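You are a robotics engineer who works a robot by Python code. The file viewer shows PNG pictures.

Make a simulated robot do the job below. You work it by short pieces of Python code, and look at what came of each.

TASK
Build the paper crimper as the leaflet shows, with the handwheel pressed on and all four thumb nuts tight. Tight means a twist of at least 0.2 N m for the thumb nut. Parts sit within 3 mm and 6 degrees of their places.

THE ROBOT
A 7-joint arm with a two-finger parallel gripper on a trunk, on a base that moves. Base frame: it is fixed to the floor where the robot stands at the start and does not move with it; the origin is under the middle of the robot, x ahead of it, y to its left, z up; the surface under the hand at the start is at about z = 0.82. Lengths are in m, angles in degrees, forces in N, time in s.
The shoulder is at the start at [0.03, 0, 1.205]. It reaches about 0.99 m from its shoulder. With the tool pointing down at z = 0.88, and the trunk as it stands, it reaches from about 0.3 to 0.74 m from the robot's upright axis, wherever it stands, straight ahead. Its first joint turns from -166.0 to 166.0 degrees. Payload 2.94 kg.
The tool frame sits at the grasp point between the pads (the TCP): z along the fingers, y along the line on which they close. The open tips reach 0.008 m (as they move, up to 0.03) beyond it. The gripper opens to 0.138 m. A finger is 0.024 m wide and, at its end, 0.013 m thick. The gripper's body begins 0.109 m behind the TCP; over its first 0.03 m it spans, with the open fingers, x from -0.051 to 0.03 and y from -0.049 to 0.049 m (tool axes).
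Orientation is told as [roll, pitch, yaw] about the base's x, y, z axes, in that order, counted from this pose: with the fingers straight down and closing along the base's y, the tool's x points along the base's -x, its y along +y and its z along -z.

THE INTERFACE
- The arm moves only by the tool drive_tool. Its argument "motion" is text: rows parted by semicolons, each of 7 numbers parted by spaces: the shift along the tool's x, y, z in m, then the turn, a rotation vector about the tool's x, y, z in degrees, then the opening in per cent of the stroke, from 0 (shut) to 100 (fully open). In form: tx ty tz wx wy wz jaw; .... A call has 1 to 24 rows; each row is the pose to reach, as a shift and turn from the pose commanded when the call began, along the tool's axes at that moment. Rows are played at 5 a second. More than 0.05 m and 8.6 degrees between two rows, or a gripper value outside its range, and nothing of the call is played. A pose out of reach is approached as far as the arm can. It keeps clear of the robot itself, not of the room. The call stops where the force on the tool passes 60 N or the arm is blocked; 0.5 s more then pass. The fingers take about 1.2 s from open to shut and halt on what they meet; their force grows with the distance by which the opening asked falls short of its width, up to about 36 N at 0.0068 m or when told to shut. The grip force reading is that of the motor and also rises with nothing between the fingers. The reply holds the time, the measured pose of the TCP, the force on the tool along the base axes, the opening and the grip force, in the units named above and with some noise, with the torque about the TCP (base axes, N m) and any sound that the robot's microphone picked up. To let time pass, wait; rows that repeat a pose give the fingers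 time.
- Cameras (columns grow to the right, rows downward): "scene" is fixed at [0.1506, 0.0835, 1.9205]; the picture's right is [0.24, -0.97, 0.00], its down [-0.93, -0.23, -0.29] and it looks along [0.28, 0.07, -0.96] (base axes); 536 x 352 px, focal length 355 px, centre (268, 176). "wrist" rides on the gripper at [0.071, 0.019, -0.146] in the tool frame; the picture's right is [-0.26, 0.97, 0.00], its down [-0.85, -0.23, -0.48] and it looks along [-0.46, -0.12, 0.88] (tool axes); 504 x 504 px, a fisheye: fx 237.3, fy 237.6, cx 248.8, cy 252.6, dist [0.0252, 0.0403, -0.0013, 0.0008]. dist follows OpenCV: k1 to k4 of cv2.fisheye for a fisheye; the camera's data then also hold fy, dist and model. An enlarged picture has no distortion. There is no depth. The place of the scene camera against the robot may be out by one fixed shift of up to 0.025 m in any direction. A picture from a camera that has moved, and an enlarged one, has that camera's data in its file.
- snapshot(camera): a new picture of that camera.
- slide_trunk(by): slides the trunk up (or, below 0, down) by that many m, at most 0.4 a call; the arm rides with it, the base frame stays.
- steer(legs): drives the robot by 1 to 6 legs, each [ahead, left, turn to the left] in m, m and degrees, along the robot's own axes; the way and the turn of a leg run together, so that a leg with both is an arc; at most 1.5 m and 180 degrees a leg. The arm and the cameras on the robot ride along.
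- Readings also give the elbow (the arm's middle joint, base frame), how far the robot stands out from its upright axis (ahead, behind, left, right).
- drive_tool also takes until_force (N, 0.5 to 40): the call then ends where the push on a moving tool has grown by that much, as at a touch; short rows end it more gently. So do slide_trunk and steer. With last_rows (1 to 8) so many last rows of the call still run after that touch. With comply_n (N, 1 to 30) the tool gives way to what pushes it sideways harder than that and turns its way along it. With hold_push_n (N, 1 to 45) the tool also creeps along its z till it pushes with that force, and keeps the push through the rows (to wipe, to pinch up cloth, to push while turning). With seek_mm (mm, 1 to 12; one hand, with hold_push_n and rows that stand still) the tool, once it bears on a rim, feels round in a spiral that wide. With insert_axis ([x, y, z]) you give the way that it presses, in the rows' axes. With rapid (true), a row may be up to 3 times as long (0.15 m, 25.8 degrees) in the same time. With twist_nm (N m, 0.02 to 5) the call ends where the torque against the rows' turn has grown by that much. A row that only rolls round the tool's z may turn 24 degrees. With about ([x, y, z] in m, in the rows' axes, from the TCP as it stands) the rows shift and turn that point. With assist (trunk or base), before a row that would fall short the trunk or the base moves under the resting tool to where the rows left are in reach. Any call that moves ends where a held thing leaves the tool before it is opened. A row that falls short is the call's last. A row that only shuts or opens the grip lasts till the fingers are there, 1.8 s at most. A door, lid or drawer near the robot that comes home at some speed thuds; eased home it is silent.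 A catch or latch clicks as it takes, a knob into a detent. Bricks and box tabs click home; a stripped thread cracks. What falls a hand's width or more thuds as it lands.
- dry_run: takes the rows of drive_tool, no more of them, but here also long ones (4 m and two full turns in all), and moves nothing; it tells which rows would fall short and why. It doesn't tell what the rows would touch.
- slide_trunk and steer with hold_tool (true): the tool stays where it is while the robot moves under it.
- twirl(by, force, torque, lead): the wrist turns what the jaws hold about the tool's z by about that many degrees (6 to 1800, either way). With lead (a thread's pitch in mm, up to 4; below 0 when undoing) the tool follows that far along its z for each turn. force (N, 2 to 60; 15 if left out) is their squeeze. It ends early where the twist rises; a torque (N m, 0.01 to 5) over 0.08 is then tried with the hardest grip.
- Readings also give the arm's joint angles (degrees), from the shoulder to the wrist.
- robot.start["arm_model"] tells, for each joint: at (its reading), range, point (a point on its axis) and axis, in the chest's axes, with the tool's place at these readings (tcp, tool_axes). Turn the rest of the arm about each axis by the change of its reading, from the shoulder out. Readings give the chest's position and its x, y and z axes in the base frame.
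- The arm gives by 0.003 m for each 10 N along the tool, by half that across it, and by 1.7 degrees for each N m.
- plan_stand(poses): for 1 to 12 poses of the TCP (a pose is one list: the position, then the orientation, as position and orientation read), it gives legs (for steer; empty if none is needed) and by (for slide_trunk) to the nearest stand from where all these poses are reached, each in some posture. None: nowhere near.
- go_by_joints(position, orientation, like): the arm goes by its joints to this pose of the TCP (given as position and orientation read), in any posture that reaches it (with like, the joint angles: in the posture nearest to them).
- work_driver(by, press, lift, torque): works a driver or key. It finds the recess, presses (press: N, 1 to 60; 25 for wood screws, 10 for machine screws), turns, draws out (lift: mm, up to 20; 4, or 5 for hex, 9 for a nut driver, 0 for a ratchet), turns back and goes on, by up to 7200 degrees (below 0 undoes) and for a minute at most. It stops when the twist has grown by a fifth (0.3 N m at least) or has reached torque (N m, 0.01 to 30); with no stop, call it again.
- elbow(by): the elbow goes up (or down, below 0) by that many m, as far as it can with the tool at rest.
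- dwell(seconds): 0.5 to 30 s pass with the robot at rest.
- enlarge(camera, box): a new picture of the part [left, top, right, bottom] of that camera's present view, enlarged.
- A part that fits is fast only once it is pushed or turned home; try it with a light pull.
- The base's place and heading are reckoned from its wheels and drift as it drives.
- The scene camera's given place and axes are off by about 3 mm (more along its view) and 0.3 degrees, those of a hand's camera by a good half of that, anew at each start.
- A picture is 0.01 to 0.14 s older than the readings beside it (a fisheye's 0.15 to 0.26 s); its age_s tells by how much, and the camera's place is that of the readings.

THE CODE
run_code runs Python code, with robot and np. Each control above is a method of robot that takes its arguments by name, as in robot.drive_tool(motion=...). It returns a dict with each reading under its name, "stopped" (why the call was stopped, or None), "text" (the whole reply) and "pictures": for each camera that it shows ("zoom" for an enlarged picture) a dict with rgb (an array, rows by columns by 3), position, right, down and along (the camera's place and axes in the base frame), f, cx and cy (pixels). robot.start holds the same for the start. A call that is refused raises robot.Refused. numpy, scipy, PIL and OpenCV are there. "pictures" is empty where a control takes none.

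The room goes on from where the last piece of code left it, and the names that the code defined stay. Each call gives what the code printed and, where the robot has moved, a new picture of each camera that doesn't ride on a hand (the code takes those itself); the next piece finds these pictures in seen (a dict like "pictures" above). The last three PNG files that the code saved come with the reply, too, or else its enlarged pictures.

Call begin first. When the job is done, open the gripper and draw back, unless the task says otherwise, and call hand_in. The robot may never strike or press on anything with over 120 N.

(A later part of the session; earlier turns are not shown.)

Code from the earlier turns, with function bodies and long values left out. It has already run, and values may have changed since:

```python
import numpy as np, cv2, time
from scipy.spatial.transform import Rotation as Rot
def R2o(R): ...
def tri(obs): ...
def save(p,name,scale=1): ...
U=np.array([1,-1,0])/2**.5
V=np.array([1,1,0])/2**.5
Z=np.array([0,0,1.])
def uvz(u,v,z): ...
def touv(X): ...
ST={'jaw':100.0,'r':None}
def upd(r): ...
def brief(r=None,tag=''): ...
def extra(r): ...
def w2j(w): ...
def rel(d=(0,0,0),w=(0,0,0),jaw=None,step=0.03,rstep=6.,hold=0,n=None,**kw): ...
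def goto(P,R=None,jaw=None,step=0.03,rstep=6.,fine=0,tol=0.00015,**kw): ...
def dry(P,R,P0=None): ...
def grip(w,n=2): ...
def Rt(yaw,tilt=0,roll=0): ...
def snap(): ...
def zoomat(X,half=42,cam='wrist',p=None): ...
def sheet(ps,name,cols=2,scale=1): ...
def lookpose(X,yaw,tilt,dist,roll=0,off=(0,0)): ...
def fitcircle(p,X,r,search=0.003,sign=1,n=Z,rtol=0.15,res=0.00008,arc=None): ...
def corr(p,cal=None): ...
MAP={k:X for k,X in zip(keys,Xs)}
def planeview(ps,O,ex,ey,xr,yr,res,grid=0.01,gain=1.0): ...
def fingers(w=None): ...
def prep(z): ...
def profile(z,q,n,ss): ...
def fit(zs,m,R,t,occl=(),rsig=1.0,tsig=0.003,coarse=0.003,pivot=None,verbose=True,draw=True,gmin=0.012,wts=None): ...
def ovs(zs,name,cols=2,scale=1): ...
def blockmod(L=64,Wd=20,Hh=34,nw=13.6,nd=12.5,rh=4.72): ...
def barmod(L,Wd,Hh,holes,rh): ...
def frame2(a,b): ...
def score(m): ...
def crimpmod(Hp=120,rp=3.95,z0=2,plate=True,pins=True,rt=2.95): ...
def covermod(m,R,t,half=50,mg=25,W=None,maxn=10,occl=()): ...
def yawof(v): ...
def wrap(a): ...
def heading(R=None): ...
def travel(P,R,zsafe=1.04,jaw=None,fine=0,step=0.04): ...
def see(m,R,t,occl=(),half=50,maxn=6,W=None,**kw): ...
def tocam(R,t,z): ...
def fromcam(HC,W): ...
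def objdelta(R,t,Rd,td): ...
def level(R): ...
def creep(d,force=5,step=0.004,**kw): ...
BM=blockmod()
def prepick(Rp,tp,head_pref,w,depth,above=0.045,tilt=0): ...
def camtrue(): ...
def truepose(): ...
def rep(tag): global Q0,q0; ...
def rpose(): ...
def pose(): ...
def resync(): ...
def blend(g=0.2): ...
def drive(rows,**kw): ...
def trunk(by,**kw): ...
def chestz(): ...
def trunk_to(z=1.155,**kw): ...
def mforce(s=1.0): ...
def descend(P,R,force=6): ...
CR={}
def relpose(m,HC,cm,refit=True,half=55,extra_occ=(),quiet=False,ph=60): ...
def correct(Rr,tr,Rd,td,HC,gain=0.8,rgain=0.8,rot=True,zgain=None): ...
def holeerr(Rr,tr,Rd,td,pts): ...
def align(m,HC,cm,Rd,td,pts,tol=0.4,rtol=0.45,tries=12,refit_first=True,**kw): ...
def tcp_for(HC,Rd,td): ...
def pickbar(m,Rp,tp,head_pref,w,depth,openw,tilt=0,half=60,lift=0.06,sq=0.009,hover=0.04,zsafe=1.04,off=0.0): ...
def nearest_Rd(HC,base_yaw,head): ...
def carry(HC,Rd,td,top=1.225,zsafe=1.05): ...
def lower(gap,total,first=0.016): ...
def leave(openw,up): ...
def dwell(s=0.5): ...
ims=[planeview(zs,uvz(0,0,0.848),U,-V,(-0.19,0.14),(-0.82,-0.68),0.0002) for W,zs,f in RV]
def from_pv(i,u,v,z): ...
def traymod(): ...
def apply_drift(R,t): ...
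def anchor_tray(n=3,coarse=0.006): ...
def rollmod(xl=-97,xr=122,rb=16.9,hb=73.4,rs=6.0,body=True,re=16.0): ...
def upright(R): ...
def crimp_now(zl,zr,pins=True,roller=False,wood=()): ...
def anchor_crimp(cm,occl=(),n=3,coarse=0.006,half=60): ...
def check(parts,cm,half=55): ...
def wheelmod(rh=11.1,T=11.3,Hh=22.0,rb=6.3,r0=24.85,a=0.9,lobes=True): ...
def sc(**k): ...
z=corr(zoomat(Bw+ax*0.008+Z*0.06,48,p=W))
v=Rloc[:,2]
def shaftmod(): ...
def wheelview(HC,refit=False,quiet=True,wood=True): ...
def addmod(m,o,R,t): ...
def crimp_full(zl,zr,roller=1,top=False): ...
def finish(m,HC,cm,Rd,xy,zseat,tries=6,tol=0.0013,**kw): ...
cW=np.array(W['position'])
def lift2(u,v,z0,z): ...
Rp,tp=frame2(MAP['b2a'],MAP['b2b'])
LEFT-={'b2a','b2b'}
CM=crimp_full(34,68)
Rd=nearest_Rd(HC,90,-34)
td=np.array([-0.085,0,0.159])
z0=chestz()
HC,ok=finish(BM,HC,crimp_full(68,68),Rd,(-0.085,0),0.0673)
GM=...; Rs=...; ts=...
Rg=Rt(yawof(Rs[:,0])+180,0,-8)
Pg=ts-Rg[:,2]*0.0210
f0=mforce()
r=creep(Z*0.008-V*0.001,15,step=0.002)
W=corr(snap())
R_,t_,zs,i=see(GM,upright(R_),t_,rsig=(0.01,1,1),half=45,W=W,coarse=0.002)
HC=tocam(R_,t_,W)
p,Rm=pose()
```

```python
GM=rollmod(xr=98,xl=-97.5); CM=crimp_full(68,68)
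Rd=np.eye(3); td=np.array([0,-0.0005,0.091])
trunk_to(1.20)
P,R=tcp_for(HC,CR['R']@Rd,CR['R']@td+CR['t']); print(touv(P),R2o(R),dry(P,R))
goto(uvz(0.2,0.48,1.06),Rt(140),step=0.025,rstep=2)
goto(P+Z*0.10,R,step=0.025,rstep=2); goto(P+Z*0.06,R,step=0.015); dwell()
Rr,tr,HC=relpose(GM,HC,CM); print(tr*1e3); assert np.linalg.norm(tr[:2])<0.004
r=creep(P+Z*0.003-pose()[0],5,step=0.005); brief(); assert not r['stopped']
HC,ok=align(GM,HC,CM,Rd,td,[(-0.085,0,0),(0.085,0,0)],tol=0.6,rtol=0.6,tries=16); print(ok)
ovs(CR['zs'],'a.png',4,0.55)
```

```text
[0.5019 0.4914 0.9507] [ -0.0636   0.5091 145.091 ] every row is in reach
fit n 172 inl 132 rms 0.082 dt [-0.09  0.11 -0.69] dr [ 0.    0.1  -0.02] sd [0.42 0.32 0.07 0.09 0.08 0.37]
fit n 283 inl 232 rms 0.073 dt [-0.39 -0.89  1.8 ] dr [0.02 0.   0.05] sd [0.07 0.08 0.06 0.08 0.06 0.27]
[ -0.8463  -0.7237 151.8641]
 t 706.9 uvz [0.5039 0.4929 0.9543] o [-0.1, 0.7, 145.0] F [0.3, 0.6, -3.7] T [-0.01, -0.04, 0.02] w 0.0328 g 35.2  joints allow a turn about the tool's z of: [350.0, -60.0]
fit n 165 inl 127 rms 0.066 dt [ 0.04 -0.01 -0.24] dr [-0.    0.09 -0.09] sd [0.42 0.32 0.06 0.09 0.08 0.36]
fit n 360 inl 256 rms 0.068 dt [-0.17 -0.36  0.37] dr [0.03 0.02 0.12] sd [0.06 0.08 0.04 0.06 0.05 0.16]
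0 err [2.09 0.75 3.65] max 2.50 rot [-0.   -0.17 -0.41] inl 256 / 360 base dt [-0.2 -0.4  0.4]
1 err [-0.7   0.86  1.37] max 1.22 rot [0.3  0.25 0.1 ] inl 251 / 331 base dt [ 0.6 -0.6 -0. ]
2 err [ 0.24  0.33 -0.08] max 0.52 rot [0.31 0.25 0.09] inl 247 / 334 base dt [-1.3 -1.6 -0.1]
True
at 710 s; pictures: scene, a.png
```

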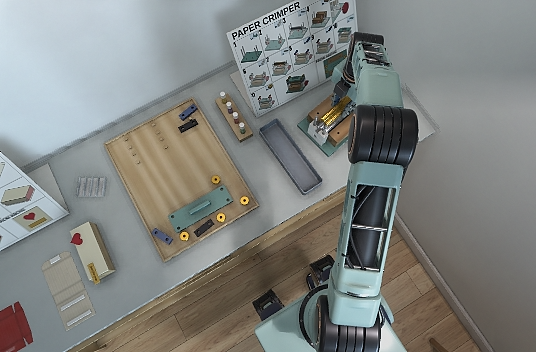

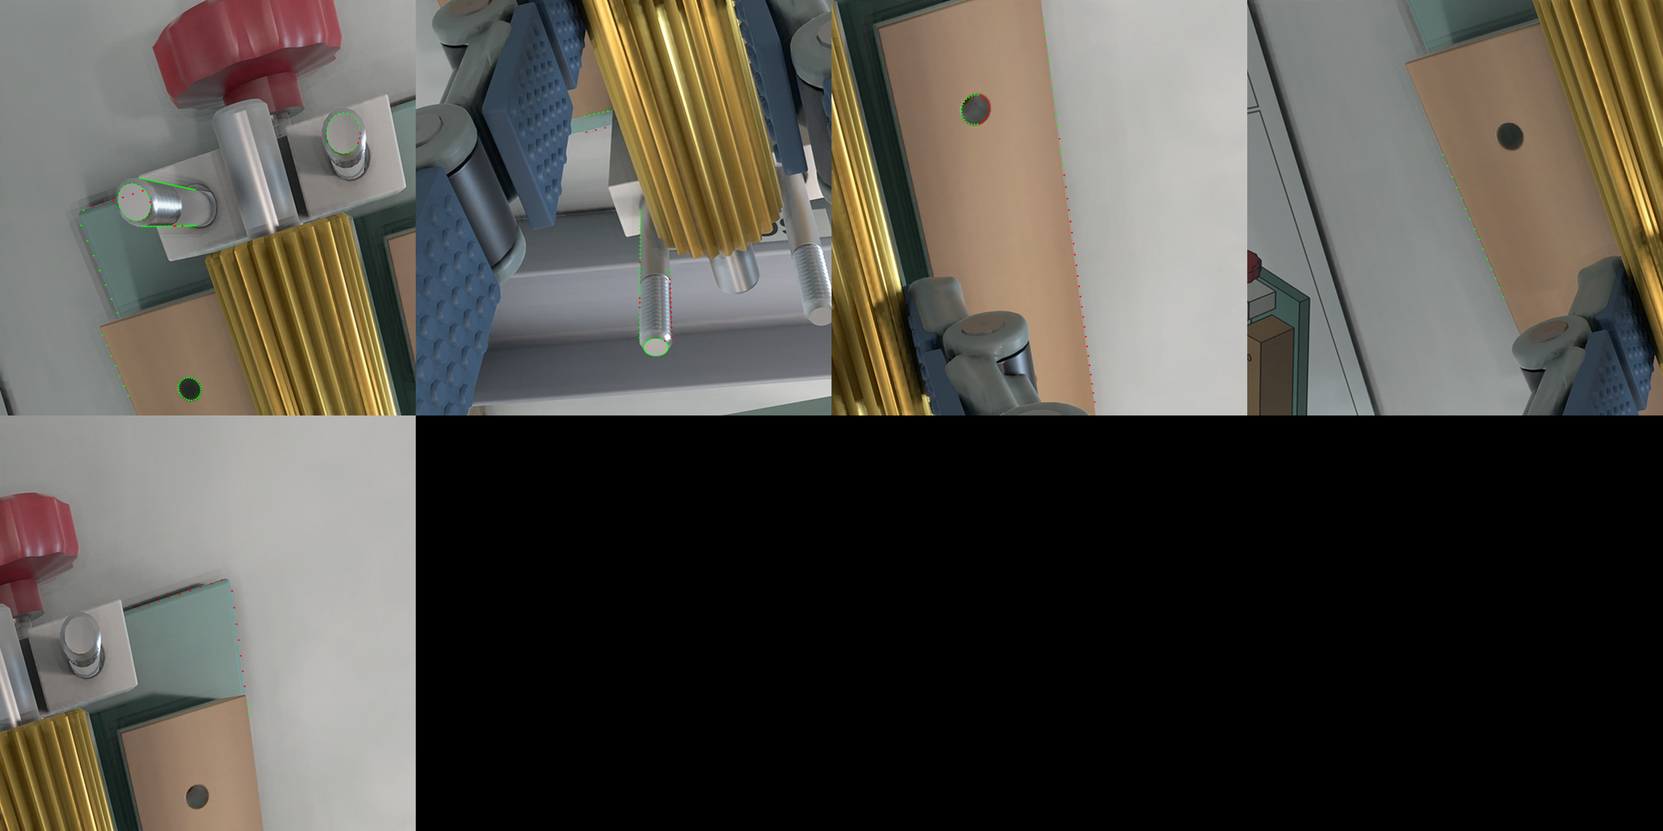

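```python
f0=mforce(); z0=chestz()
r=trunk(-0.036,until_force=4); print(round(chestz()-z0,4),mforce()-f0,r['stopped'])
Rr,tr,HC=relpose(GM,HC,CM); print(tr*1000,Rot.from_matrix(Rr).as_rotvec(degrees=True))
ovs(CR['zs'][:3],'a.png',3,0.7)
```

```text
-0.0292 [-0.09  0.15  1.26] the force on the tool changed by as much as was asked; the commanded pose is now the measured one
fit n 164 inl 106 rms 0.087 dt [0.06 0.04 0.46] dr [ 0.   -0.06  0.03] sd [0.43 0.34 0.08 0.09 0.1  0.46]
fit n 382 inl 263 rms 0.082 dt [ 0.55 -0.58  0.47] dr [-0.   -0.02  0.04] sd [0.06 0.07 0.04 0.06 0.05 0.21]
[ 0.3866  0.2353 59.805 ] [0.2766 0.3162 0.0983]
at 714 s; pictures: scene, a.png
```

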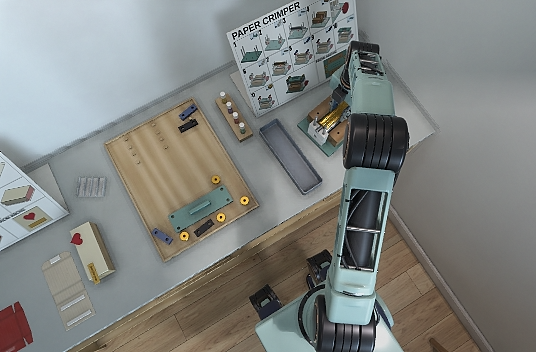

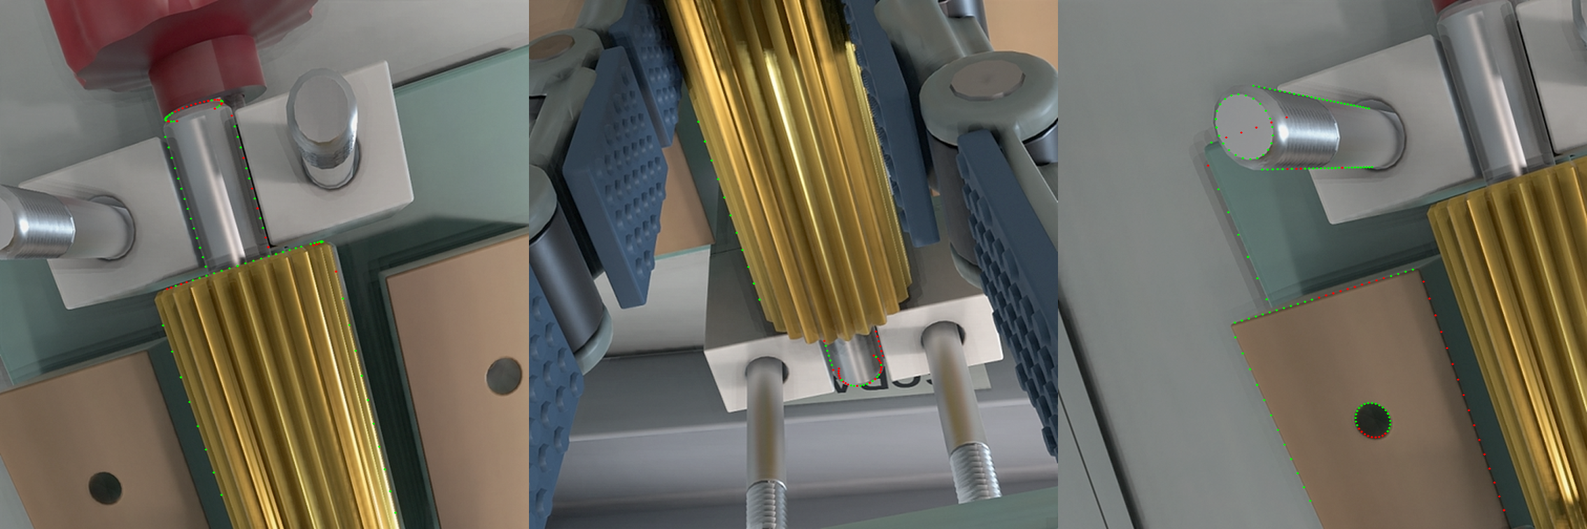

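```python
grip(0.044,3); dwell(); r=creep(Z*0.03,6,step=0.004); brief(); assert not r['stopped']
goto(pose()[0]+Z*0.08); trunk_to(1.14)
X=(MAP['u1a']+MAP['u1b']+MAP['k1a']+MAP['k1b'])/4; CVW=[]
travel(uvz(0.08,0.60,1.0),Rt(70,10),zsafe=1.03,jaw=w2j(0.09))
for yaw,tilt,roll in [(57,22,0),(10,30,12)]:
    P,R=lookpose(X,yaw,tilt,0.25,roll,off=(0.04,0)); t=dry(P,R); print(touv(P),t[:60])
    goto(P,R); dwell(0.6); W=corr(snap()); CVW.append((corr(zoomat(X+U*0.012,60,p=W)),fingers()))
for nm,a,b,Hs in (('blue','u1b','u1a',(12,13,14,15,16)),('black','k1b','k1a',(7,8,9,10,11))):
    Rp,tp=frame2(MAP[a],MAP[b])
    for Hh in Hs:
        tp[2]=0.8284+Hh/1e3
        o=[fit([z],barmod(64,20,Hh,[(-20,0),(20,0)],4.8),Rp,tp,[f],rsig=(0.1,0.1,1.5),coarse=0.004,draw=False,verbose=False) for z,f in CVW]
        print(nm,Hh,[(x[2]['inl'],x[2]['n'],touv(x[1]),round(yawof(x[0][:,0]),1)) for x in o])
sheet([z for z,f in CVW],'a.png',2,1.7)
```

```text
t 718.2 uvz [0.5025 0.492  0.9493] o [-0.4, 0.4, 145.6] F [-0.4, -0.2, 0.7] T [-0.01, 0.0, -0.02] w 0.0439 g 0.0  joints allow a turn about the tool's z of: [350.0, -60.0]
[0.0963 0.7221 0.9286] every row is in reach
[0.0823 0.7075 0.922 ] every row is in reach
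blue 12 [(160, 221, array([0.1022, 0.7734, 0.8404]), -33.0), (196, 263, array([0.1031, 0.7739, 0.8405]), -33.0)]
blue 13 [(171, 221, array([0.1022, 0.7732, 0.8406]), -33.0), (187, 263, array([0.103 , 0.7738, 0.8406]), -33.0)]
blue 14 [(160, 222, array([0.1022, 0.7733, 0.8405]), -33.0), (199, 266, array([0.1031, 0.774 , 0.8404]), -33.0)]
blue 15 [(158, 223, array([0.1022, 0.7731, 0.8407]), -33.0), (187, 269, array([0.103 , 0.7739, 0.8405]), -33.0)]
blue 16 [(169, 223, array([0.1022, 0.773 , 0.8409]), -33.0), (198, 269, array([0.103 , 0.7738, 0.8406]), -33.0)]
black 7 [(180, 217, array([0.0793, 0.7303, 0.837 ]), -46.0), (183, 251, array([0.08  , 0.7308, 0.8369]), -46.0)]
black 8 [(165, 218, array([0.0793, 0.7303, 0.837 ]), -46.0), (165, 254, array([0.0797, 0.7303, 0.8376]), -46.0)]
black 9 [(191, 218, array([0.0795, 0.7299, 0.8376]), -46.0), (219, 254, array([0.0798, 0.7304, 0.8374]), -46.0)]
black 10 [(166, 219, array([0.0794, 0.7301, 0.8372]), -46.0), (178, 257, array([0.08  , 0.7308, 0.837 ]), -46.0)]
black 11 [(173, 220, array([0.0794, 0.7301, 0.8373]), -46.0), (175, 260, array([0.08  , 0.7308, 0.837 ]), -46.0)]
at 729 s; pictures: scene, a.png
```

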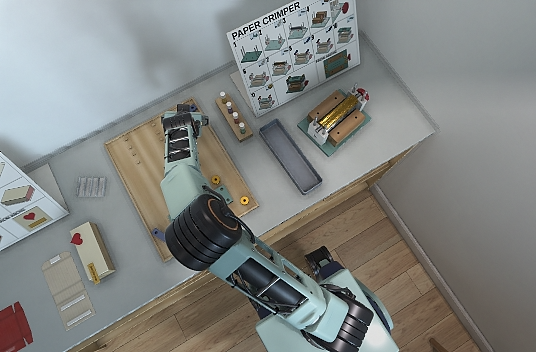

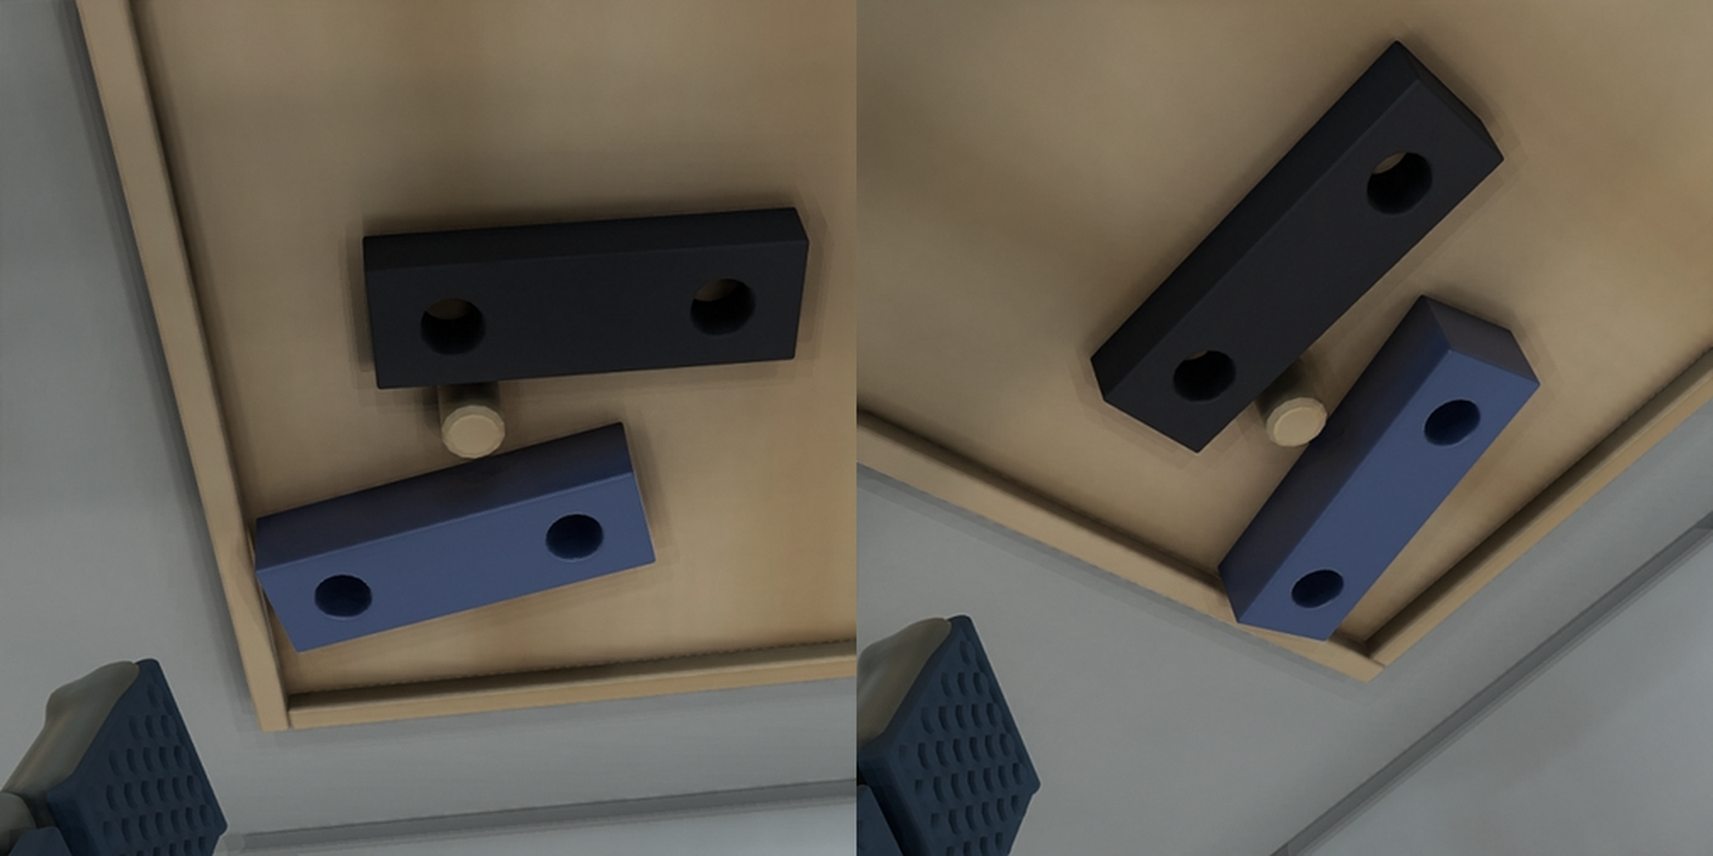

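```python
za,zb=CVW[0][0],CVW[1][0]
def T2(a,b): return tri([(za,a[0]/1.7-.2,a[1]/1.7-.2),(zb,(b[0]-857)/1.7-.2,b[1]/1.7-.2)])
for nm,a,b in [('blue FL top',(633,472),(1451,351)),('blue FL bot',(622,422),(1422,295)),('blue BL top',(655,561),(1540,381)),('blue BR top',(299,652),(1327,641)),('blue FR top',(256,571),(1240,622)),('black FL bot',(795,208),(1397,41)),('black FL top',(809,242),(1421,79)),('rim inner top',(290,712),(1368,651)),('rim outer',(264,731),(1370,683)),('peg',(473,433),(1295,425)),('hole a',(574,536),(1452,422)),('hole b',(343,595),(1318,588))]:
    X,e=T2(a,b); print(nm,touv(X),e)
```

```text
blue FL top [0.0731 0.7553 0.8429] [0.22, 0.22]
blue FL bot [0.073  0.7554 0.8295] [0.12, 0.12]
blue BL top [0.069  0.7751 0.8416] [0.04, 0.04]
blue BR top [0.1307 0.7879 0.8425] [0.22, 0.22]
blue FR top [0.1349 0.7692 0.842 ] [0.28, 0.28]
black FL bot [0.0477 0.7202 0.8296] [0.15, 0.15]
black FL top [0.0476 0.7204 0.8386] [0.12, 0.12]
rim inner top [0.1365 0.8126 0.8314] [0.73, 0.73]
rim outer [0.1416 0.8163 0.8337] [0.4, 0.4]
peg [0.0977 0.7465 0.8407] [0.04, 0.04]
hole a [0.0826 0.7676 0.8423] [0.11, 0.11]
hole b [0.1216 0.776  0.8421] [0.19, 0.19]
at 729 s; pictures: none, as the robot has not moved
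```

```python
MAP['u1a']=uvz(0.0828,0.7690,0.8414); MAP['u1b']=uvz(0.1219,0.7773,0.8414)
MAP['k1a']=uvz(0.0596,0.7305,0.8374); MAP['k1b']=uvz(0.0996,0.7298,0.8374)
Rp,tp=frame2(MAP['u1b'],MAP['u1a'])
for L,Wd,rh in [(64,20,4.8),(63.6,19.6,4.8),(63.6,19.6,4.9),(63.6,19.6,4.7),(64,19.6,4.8),(63.3,19.3,4.8),(64,20,4.9)]:
    o=[fit([z],barmod(L,Wd,13,[(-20,0),(20,0)],rh),Rp,tp,[f],rsig=(0.1,0.1,1.5),coarse=0.002,draw=False,verbose=False) for z,f in CVW]
    print(L,Wd,rh,[(x[2]['inl'],x[2]['n'],touv(x[1])) for x in o])
for tl in (8,10,12):
    Rg=Rt(57,tl); print(tl,dry(tp-Z*0.0065-Rg[:,2]*0.0285,Rg)[:50],dry(tp+Z*0.05-Rg[:,2]*0.0285,Rg)[:50])
```

```text
64 20 4.8 [(167, 221, array([0.1021, 0.772 , 0.8419])), (188, 263, array([0.103 , 0.7738, 0.8406]))]
63.6 19.6 4.8 [(169, 221, array([0.1022, 0.771 , 0.843 ])), (173, 263, array([0.1019, 0.7718, 0.8424]))]
63.6 19.6 4.9 [(157, 223, array([0.1021, 0.7707, 0.8433])), (174, 265, array([0.1019, 0.7718, 0.8424]))]
63.6 19.6 4.7 [(177, 219, array([0.1021, 0.7713, 0.8428])), (203, 261, array([0.1024, 0.7726, 0.8418]))]
64 19.6 4.8 [(166, 221, array([0.102 , 0.7712, 0.8428])), (162, 263, array([0.1024, 0.7727, 0.8415]))]
63.3 19.3 4.8 [(117, 220, array([0.1024, 0.7715, 0.8423])), (167, 260, array([0.1018, 0.7711, 0.8429]))]
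64 20 4.9 [(157, 223, array([0.1021, 0.7719, 0.8419])), (186, 265, array([0.1024, 0.7728, 0.8414]))]
8 every row is in reach every row is in reach
10 every row is in reach every row is in reach
12 every row is in reach every row is in reach
at 729 s; pictures: scene
```

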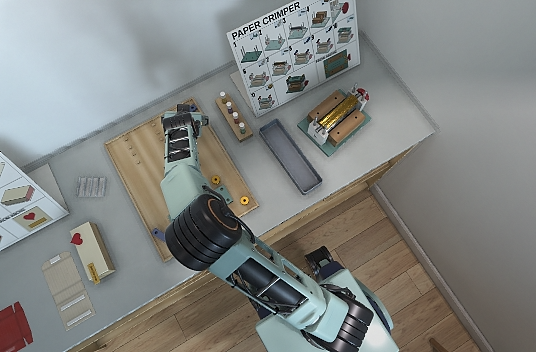

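```python
UM=barmod(64,20,13,[(-20,0),(20,0)],4.7); KM=barmod(64,20,9,[(-20,0),(20,0)],4.75)
HC=pickbar(UM,Rp,tp,57,0.064,0.0065,0.075,tilt=9,zsafe=0.92,hover=0.03,lift=0.04)
```

```text
fit n 240 inl 209 rms 0.081 dt [-0.78 -0.42  2.49] dr [-0.23 -0.02 -0.04] sd [0.39 0.42 0.25 0.19 0.19 0.5 ]
seen off map [-0.6796 -0.546   2.4826]
gripped t 735.3 uvz [0.1032 0.7685 0.8642] o [-0.1, -9.0, 57.0] F [0.27, 0.03, 2.02] T [-0.05, -0.05, 0.04] w 0.0638 g 30.4  
lifted t 738.1 uvz [0.1018 0.7693 0.9022] o [0.1, -9.0, 57.0] F [-0.02, -0.01, -0.02] T [-0.04, 0.01, -0.01] w 0.0638 g 31.4  
fit n 216 inl 178 rms 0.068 dt [-2.68  1.79  0.41] dr [-0.13  0.25 -0.01] sd [0.68 0.92 0.61 0.27 0.25 0.56]
in tool [-0.0028  0.0022  0.0215] tilt [0.03 0.28 0.  ]
at 738 s; pictures: scene, a.png
```

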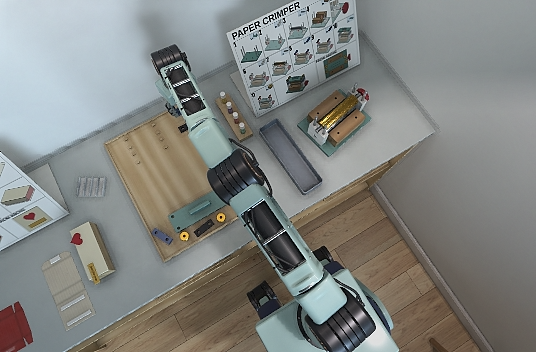

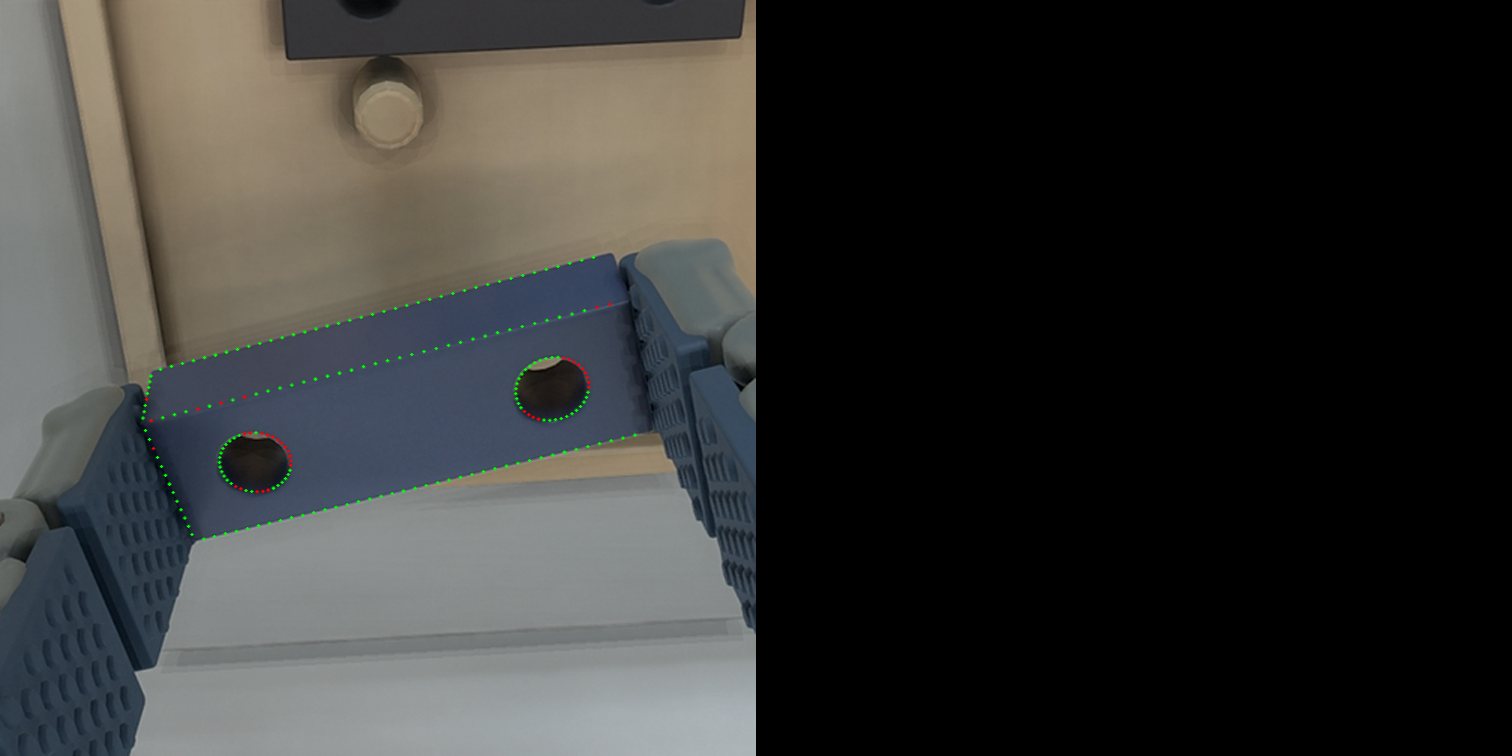

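```python
lib21=r'''
def putbar(m,HC,side,Hh,zbelow,zl,zr,openw=0.076):
    cm=crimp_full(zl,zr,roller=2); head=145 if side>0 else -34
    Rd=nearest_Rd(HC,90,head); td=np.array([side*0.085,0,0.120+Hh+0.004])
    carry(HC,Rd,td,zsafe=1.04)
    HC,ok=align(m,HC,cm,Rd,td,[(-0.02,0,-Hh),(0.02,0,-Hh)],tol=0.45,rtol=0.8,tries=16); ovs(CR['zs'],'a.png',3,0.6)
    if not ok: return HC,False
    zs=zbelow+Hh; f0=mforce(); z0=chestz(); r=trunk(-(td[2]-zs+0.006),until_force=4); ST['touched']=bool(r['stopped']); print('down',round(chestz()-z0,4),mforce()-f0,ST['touched'])
    cm=crimp_full(zs*1e3 if side<0 else zl,zs*1e3 if side>0 else zr,roller=2)
    HC,ok=finish(m,HC,cm,Rd,(side*0.085,0),zs,tol=0.0016)
    save(zoomat(pose()[0]+pose()[1][:,2]*0.03,80),'b.png',1.2)
    return HC,ok
'''
open('lib.py','a').write(lib21); exec(lib21)
goto(uvz(0.10,0.62,0.98),step=0.03)
HC,ok=putbar(UM,HC,-1,0.013,0.0671,68,68); print(ok)
```

```text
over t 745.5 uvz [0.4134 0.474  0.9994] o [-0.3, -9.1, -34.6] F [-0.13, 0.16, -0.23] T [-0.01, 0.02, 0.0] w 0.0638 g 30.4  
fit n 199 inl 142 rms 0.092 dt [ 0.35 -0.07  0.03] dr [-0.1   0.04 -0.07] sd [0.43 0.44 0.29 0.24 0.23 0.49]
fit n 492 inl 362 rms 0.093 dt [ 1.56 -0.72  0.48] dr [-0.02  0.    0.11] sd [0.07 0.09 0.03 0.12 0.1  0.22]
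0 err [-1.68 -0.92  5.31] max 1.95 rot [ 0.02  0.15 -0.12] inl 362 / 492 base dt [ 1.6 -0.7  0.5]
1 err [0.55 0.16 0.29] max 0.61 rot [ 0.07 -0.01 -0.11] inl 361 / 492 base dt [-0.1 -0.8  1.2]
2 err [ 0.36  0.23 -0.44] max 0.45 rot [ 0.01 -0.01 -0.08] inl 360 / 488 base dt [ 0.7 -0.   0.6]
3 err [ 0.22  0.38 -0.48] max 0.46 rot [ 0.04 -0.   -0.1 ] inl 358 / 487 base dt [ 0.8 -0.2  0.7]
4 err [-0.5  -0.37  0.46] max 0.65 rot [ 0.02 -0.02 -0.09] inl 363 / 486 base dt [ 0.4 -0.8  1. ]
5 err [-0.9  -0.04  0.71] max 0.94 rot [ 0.02 -0.02 -0.11] inl 361 / 485 base dt [ 0.4 -0.8  1. ]
6 err [0.06 0.1  0.09] max 0.14 rot [ 0.01  0.1  -0.1 ] inl 341 / 486 base dt [1.4 0.2 0.1]
down -0.053 [-0.52  0.12  0.73] True
at [-84.45   0.1   81.15] rot [ 0.13  0.11 -0.13]
True
at 759 s; pictures: scene, a.png, b.png
```

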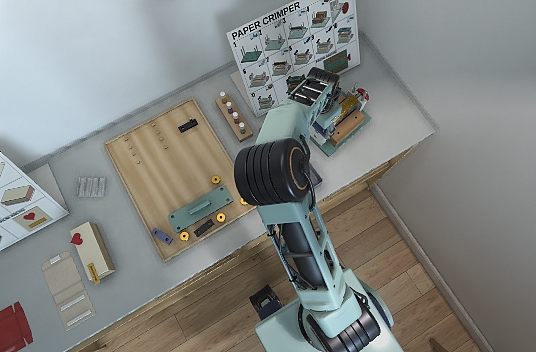

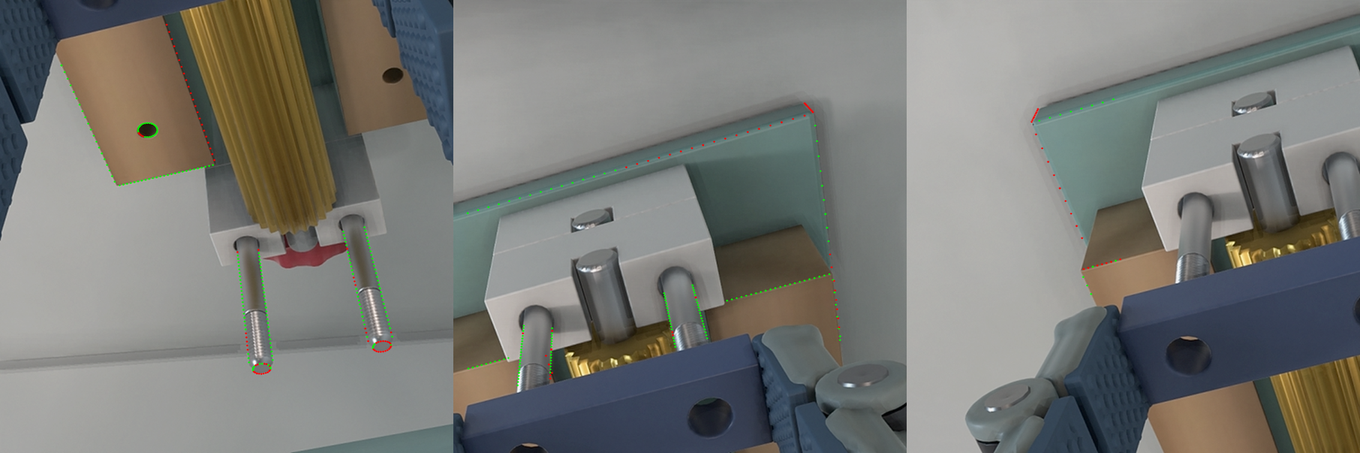

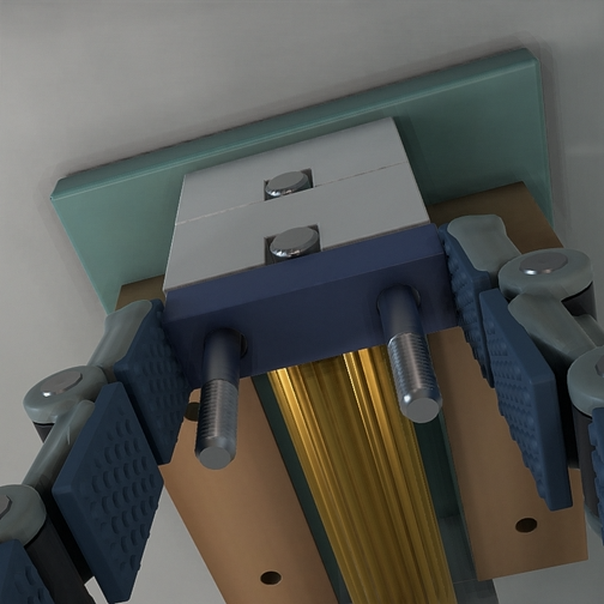

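```python
leave(0.076,0.056); goto(pose()[0]+Z*0.04); trunk_to(1.16)
Rp,tp=frame2(MAP['u2a'],MAP['u2b']); tp[2]=0.8414
HC=pickbar(UM,Rp,tp,150,0.064,0.0072,0.076,zsafe=1.03,hover=0.03,lift=0.05)
HC,ok=putbar(UM,HC,1,0.013,0.0671,81,68); print(ok)
```

```text
left t 764.7 uvz [0.4152 0.4756 0.996 ] o [-0.3, -9.1, -34.6] F [-0.6, 0.2, -0.3] T [-0.02, 0.01, -0.01] w 0.0764 g 0.1  
Traceback (most recent call last):
  File "code90", line 4, in <module>
    HC=pickbar(UM,Rp,tp,150,0.064,0.0072,0.076,zsafe=1.03,hover=0.03,lift=0.05)
RuntimeError: would fall short: row 1 (row 1: joint 7 at its end (1 is at the shoulder); short by 0.128 m and 35.0 degrees; another posture of the arm reaches the last pose; with assist the robot looks for a place from which the rows are in reach)
at 767 s; pictures: scene
```

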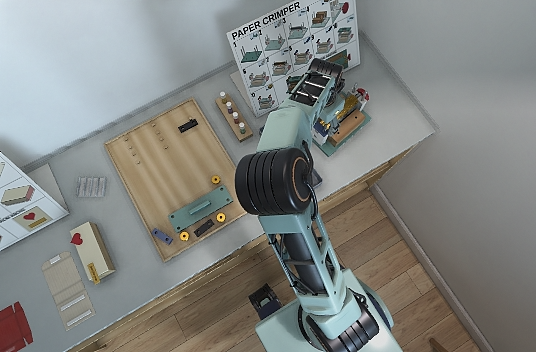

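```python
goto(uvz(0.15,0.46,1.03),Rt(65),step=0.04,rstep=8)
HC=pickbar(UM,Rp,tp,150,0.064,0.0072,0.076,zsafe=0.98,hover=0.03,lift=0.05)
HC,ok=putbar(UM,HC,1,0.013,0.0671,81,68); print(ok)
```

```text
fit n 240 inl 157 rms 0.058 dt [-0.6  -0.45  0.16] dr [-0.17  0.   -0.11] sd [0.45 0.44 0.22 0.18 0.12 0.5 ]
seen off map [ 0.6661 -0.3165  0.1498]
gripped t 778.1 uvz [-0.1545  0.4482  0.8641] o [-0.1, 0.1, 163.1] F [0.47, -0.13, 0.62] T [0.01, -0.01, -0.04] w 0.0641 g 28.9  
lifted t 781.2 uvz [-0.1544  0.446   0.9127] o [0.0, 0.1, 163.1] F [-0.1, -0.16, -0.23] T [0.01, 0.02, -0.01] w 0.0641 g 28.8  
fit n 216 inl 169 rms 0.059 dt [-3.07  0.61 -1.58] dr [-1.63 -0.08 -0.16] sd [1.16 0.62 0.49 0.2  0.17 0.58]
in tool [-0.001   0.0023  0.0234] tilt [-0.41 -1.59 -0.  ]
over t 789.1 uvz [0.5845 0.5102 1.0025] o [0.3, -1.3, 145.5] F [0.04, -0.06, -0.35] T [0.01, -0.01, -0.02] w 0.0641 g 29.3  
fit n 217 inl 154 rms 0.097 dt [-0.29  0.04 -0.08] dr [-0.14  0.    0.01] sd [0.45 0.45 0.25 0.23 0.16 0.56]
fit n 406 inl 263 rms 0.085 dt [-0.33 -0.61 -0.51] dr [-0.01 -0.05 -0.03] sd [0.07 0.09 0.04 0.1  0.09 0.21]
0 err [-0.43  2.66  6.59] max 2.70 rot [-0.15 -0.43 -0.08] inl 263 / 406 base dt [-0.3 -0.6 -0.5]
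1 err [-0.17 -0.2  -0.6 ] max 0.29 rot [-0.07 -0.46 -0.11] inl 262 / 368 base dt [ 0.  -0.8 -1.3]
down -0.0567 [-0.2  -0.18  0.21] True
at [85.29 -0.16 80.57] rot [-0.25 -0.55 -0.13]
True
at 797 s; pictures: scene, a.png, b.png
```

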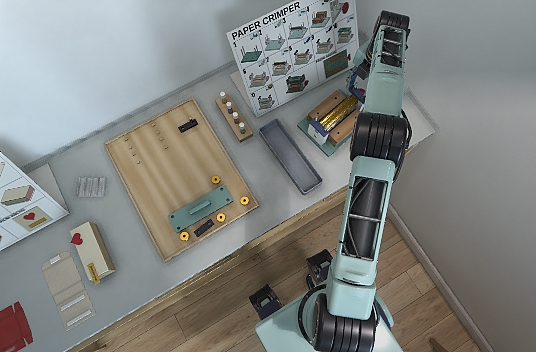

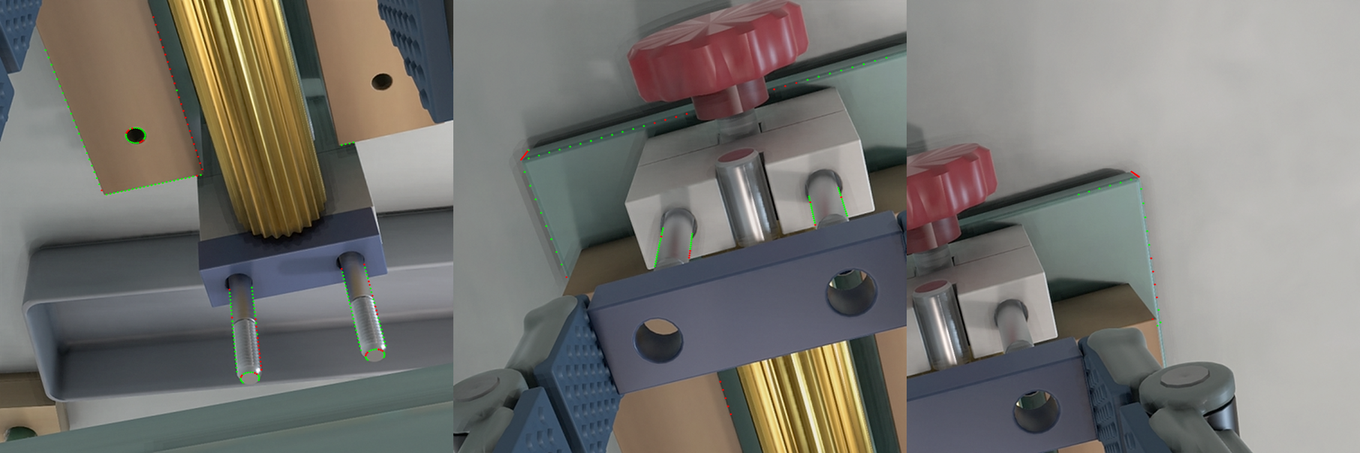

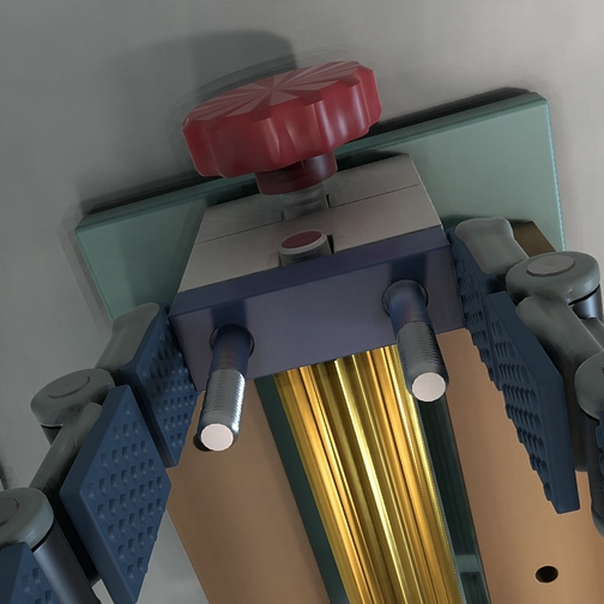

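```python
leave(0.076,0.056); goto(pose()[0]+Z*0.04); trunk_to(1.14)
goto(uvz(0.12,0.58,1.02),Rt(60,3),step=0.04,rstep=8)
Rp,tp=frame2(MAP['k1b'],MAP['k1a'])
HC=pickbar(KM,Rp,tp,45,0.064,0.0062,0.075,tilt=4,zsafe=0.93,hover=0.03,lift=0.04)
goto(uvz(0.10,0.62,0.98),step=0.03)
HC,ok=putbar(KM,HC,-1,0.009,0.0805,81,81); print(ok)
```

```text
left t 802.8 uvz [0.5854 0.5076 0.9955] o [0.2, -1.3, 145.6] F [0.4, 0.3, -0.2] T [0.0, 0.03, 0.0] w 0.0764 g 0.1  
fit n 234 inl 230 rms 0.066 dt [0.21 0.79 0.08] dr [-0.17  0.02 -0.08] sd [0.42 0.42 0.22 0.17 0.13 0.46]
seen off map [0.2273 0.7897 0.0664]
gripped t 814.6 uvz [0.0804 0.7281 0.8606] o [0.0, -4.0, 44.1] F [0.03, 0.32, -0.07] T [0.01, -0.02, -0.03] w 0.0638 g 29.5  
lifted t 817.4 uvz [0.0794 0.7294 0.9005] o [0.0, -4.0, 44.1] F [-0.11, 0.11, -0.33] T [0.01, 0.0, -0.04] w 0.0638 g 30.0  
fit n 199 inl 169 rms 0.047 dt [-0.06  2.7  -0.85] dr [-0.37  0.09  0.02] sd [1.04 1.04 0.68 0.28 0.21 0.65]
in tool [-0.0027  0.0002  0.0239] tilt [-0.19  0.33  0.  ]
over t 824.0 uvz [0.4137 0.4726 0.9947] o [0.1, -4.0, -34.5] F [0.41, -0.11, -0.07] T [0.03, 0.0, 0.0] w 0.0638 g 29.7  
fit n 198 inl 158 rms 0.070 dt [ 0.06  0.08 -0.11] dr [-0.07  0.04 -0.04] sd [0.44 0.45 0.26 0.2  0.22 0.51]
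fit n 439 inl 302 rms 0.091 dt [-0.58  0.22  0.34] dr [ 0.09  0.03 -0.13] sd [0.09 0.11 0.04 0.09 0.09 0.19]
0 err [-0.96 -3.16  3.23] max 3.31 rot [0.18 0.25 0.13] inl 302 / 439 base dt [-0.6  0.2  0.3]
1 err [-0.29 -0.99 -0.16] max 1.04 rot [0.17 0.23 0.09] inl 289 / 435 base dt [0.1 0.2 0. ]
2 err [-0.53  0.39  0.88] max 0.68 rot [0.16 0.21 0.1 ] inl 302 / 421 base dt [-0.9 -1.3  1.8]
3 err [0.43 0.45 0.96] max 0.65 rot [0.18 0.26 0.11] inl 280 / 379 base dt [ 0.2 -0.6  0.7]
4 err [-0.23 -0.24  0.86] max 0.35 rot [0.17 0.25 0.09] inl 275 / 390 base dt [ 0.5 -1.4 -0.1]
down -0.0396 [-0.35  0.23  0.43] True
at [-85.11   0.03  90.93] rot [0.2  0.41 0.12]
True
at 835 s; pictures: scene, a.png, b.png
```

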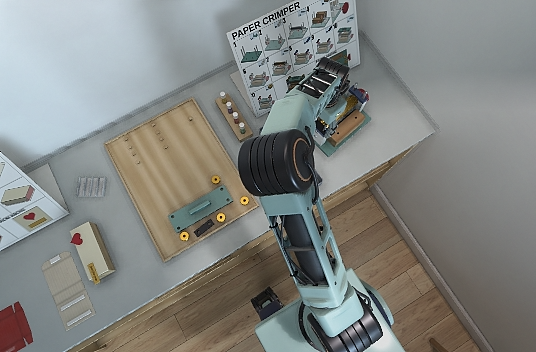

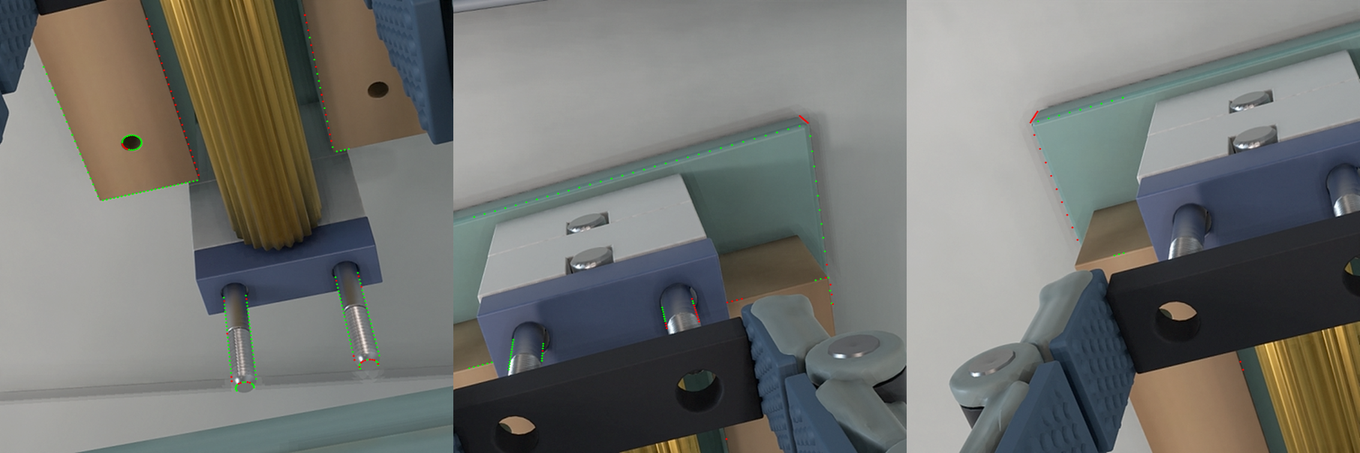

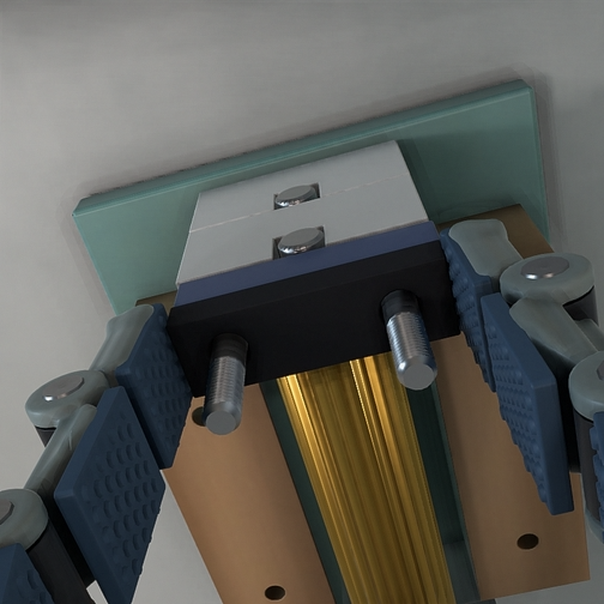

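```python
leave(0.076,0.045); goto(pose()[0]+Z*0.04); trunk_to(1.16)
NV=[]
X=MAP['n3']
for yaw,tilt,dist in [(45,-15,0.22),(90,42,0.23)]:
    P,R=lookpose(X,yaw,tilt,dist); print(touv(P),dry(P,R)[:50])
    travel(P,R,zsafe=1.03 if not NV else 0.9,jaw=w2j(0.06)); dwell(0.6); W=corr(snap()); NV.append((corr(zoomat(X,42,p=W)),fingers()))
ims=[]
for z,f in NV:
    C,r_,s,d=fitcircle(z,X,0.0043,0.003); print(touv(C),r_); ims.append(planeview(z,C,U,-V,(-0.025,0.025),(-0.025,0.025),0.00008,grid=0.005))
z=NV[1][0]; v=np.array(z['position'])-C; v[2]=0; v/=np.linalg.norm(v); ims.append(planeview(z,C,np.cross(Z,v),-Z,(-0.025,0.025),(-0.015,0.035),0.00008,grid=0.005))
print('elev',np.degrees(np.arctan2((np.array(z['position'])-C)[2],(np.array(z['position'])-C)@v)))
sheet(ims,'a.png',3)
```

```text
left t 839.6 uvz [0.4145 0.4764 0.9941] o [0.0, -4.0, -34.5] F [0.8, 0.2, -0.6] T [-0.04, 0.02, -0.01] w 0.0765 g 0.0  
[0.0251 0.4257 0.9043] every row is in reach
[0.0575 0.3717 0.8999] would fall short: row 1 (row 1: joint 4 at its end
goto t 849.5 uvz [0.0482 0.3886 0.9003] o [5.2, -26.1, 75.6] F [-0.5, 0.1, -0.3] T [0.0, -0.02, 0.0] w 0.0602 g 0.1  out of reach, approached as far as the arm can: row 7 (row 7: joint 4 at its end (1 is at the shoulder); short by 0.004 m and 4.0 degrees) | joints allow a turn about the tool's z of: [310.0, -210.0]
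Traceback (most recent call last):
  File "code93", line 7, in <module>
    travel(P,R,zsafe=1.03 if not NV else 0.9,jaw=w2j(0.06)); dwell(0.6); W=corr(snap()); NV.append((corr(zoomat(X,42,p=W)),fingers()))
    ~~~~~~^^^^^^^^^^^^^^^^^^^^^^^^^^^^^^^^^^^^^^^^^^^^^^^^^
RuntimeError: fell short [-0.0053 -0.0185 -0.0003] [15.2456 -6.2894 11.3797]
at 850 s; pictures: scene, 2127_zoom.png
```

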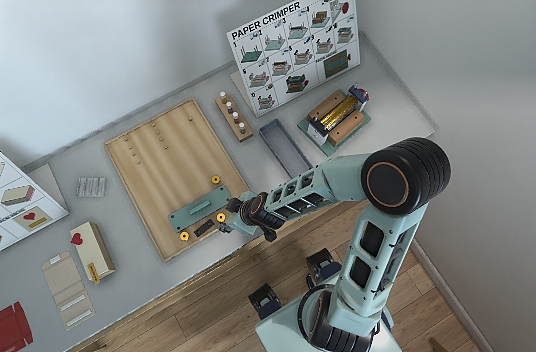

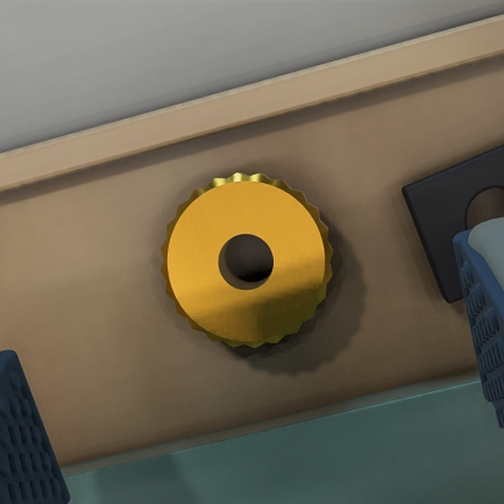

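```python
resync(); dwell(0.6); W=corr(snap()); NV.append((corr(zoomat(X,42,p=W)),fingers())); print(ST['r']['joint angles'],touv(ST['r']['elbow']))
ims=[]
for z,f in NV:
    C,r_,s,d=fitcircle(z,X,0.0043,0.003); print(touv(C),r_); ims.append(planeview(z,C,U,-V,(-0.025,0.025),(-0.025,0.025),0.00008,grid=0.005))
z=NV[1][0]; v=np.array(z['position'])-C; v[2]=0; v/=np.linalg.norm(v); ims.append(planeview(z,C,np.cross(Z,v),-Z,(-0.025,0.025),(-0.015,0.035),0.00008,grid=0.005))
print('elev',np.degrees(np.arctan2((np.array(z['position'])-C)[2],(np.array(z['position'])-C)@v)))
sheet(ims,'a.png',3)
goto(uvz(0.03,0.45,0.95),Rt(45)); r=upd(robot.elbow(by=0.1)); resync(); print(r['joint angles'],touv(r['elbow']),extra(r))
```

```text
[49.5, 35.6, 54.2, 146.6, 46.0, -11.9, -84.9] [0.2867 0.1955 1.441 ]
[0.0247 0.4044 0.8446] 0.004357745087878828
[0.0229 0.4051 0.8446] 0.00437490985920241
elev 45.0986749683676
[-34.6, 27.0, -24.4, 115.6, 16.3, 40.6, -0.4] [0.0341 0.1935 1.4635] out of reach, approached as far as the arm can: row 1
at 853 s; pictures: scene, a.png
```

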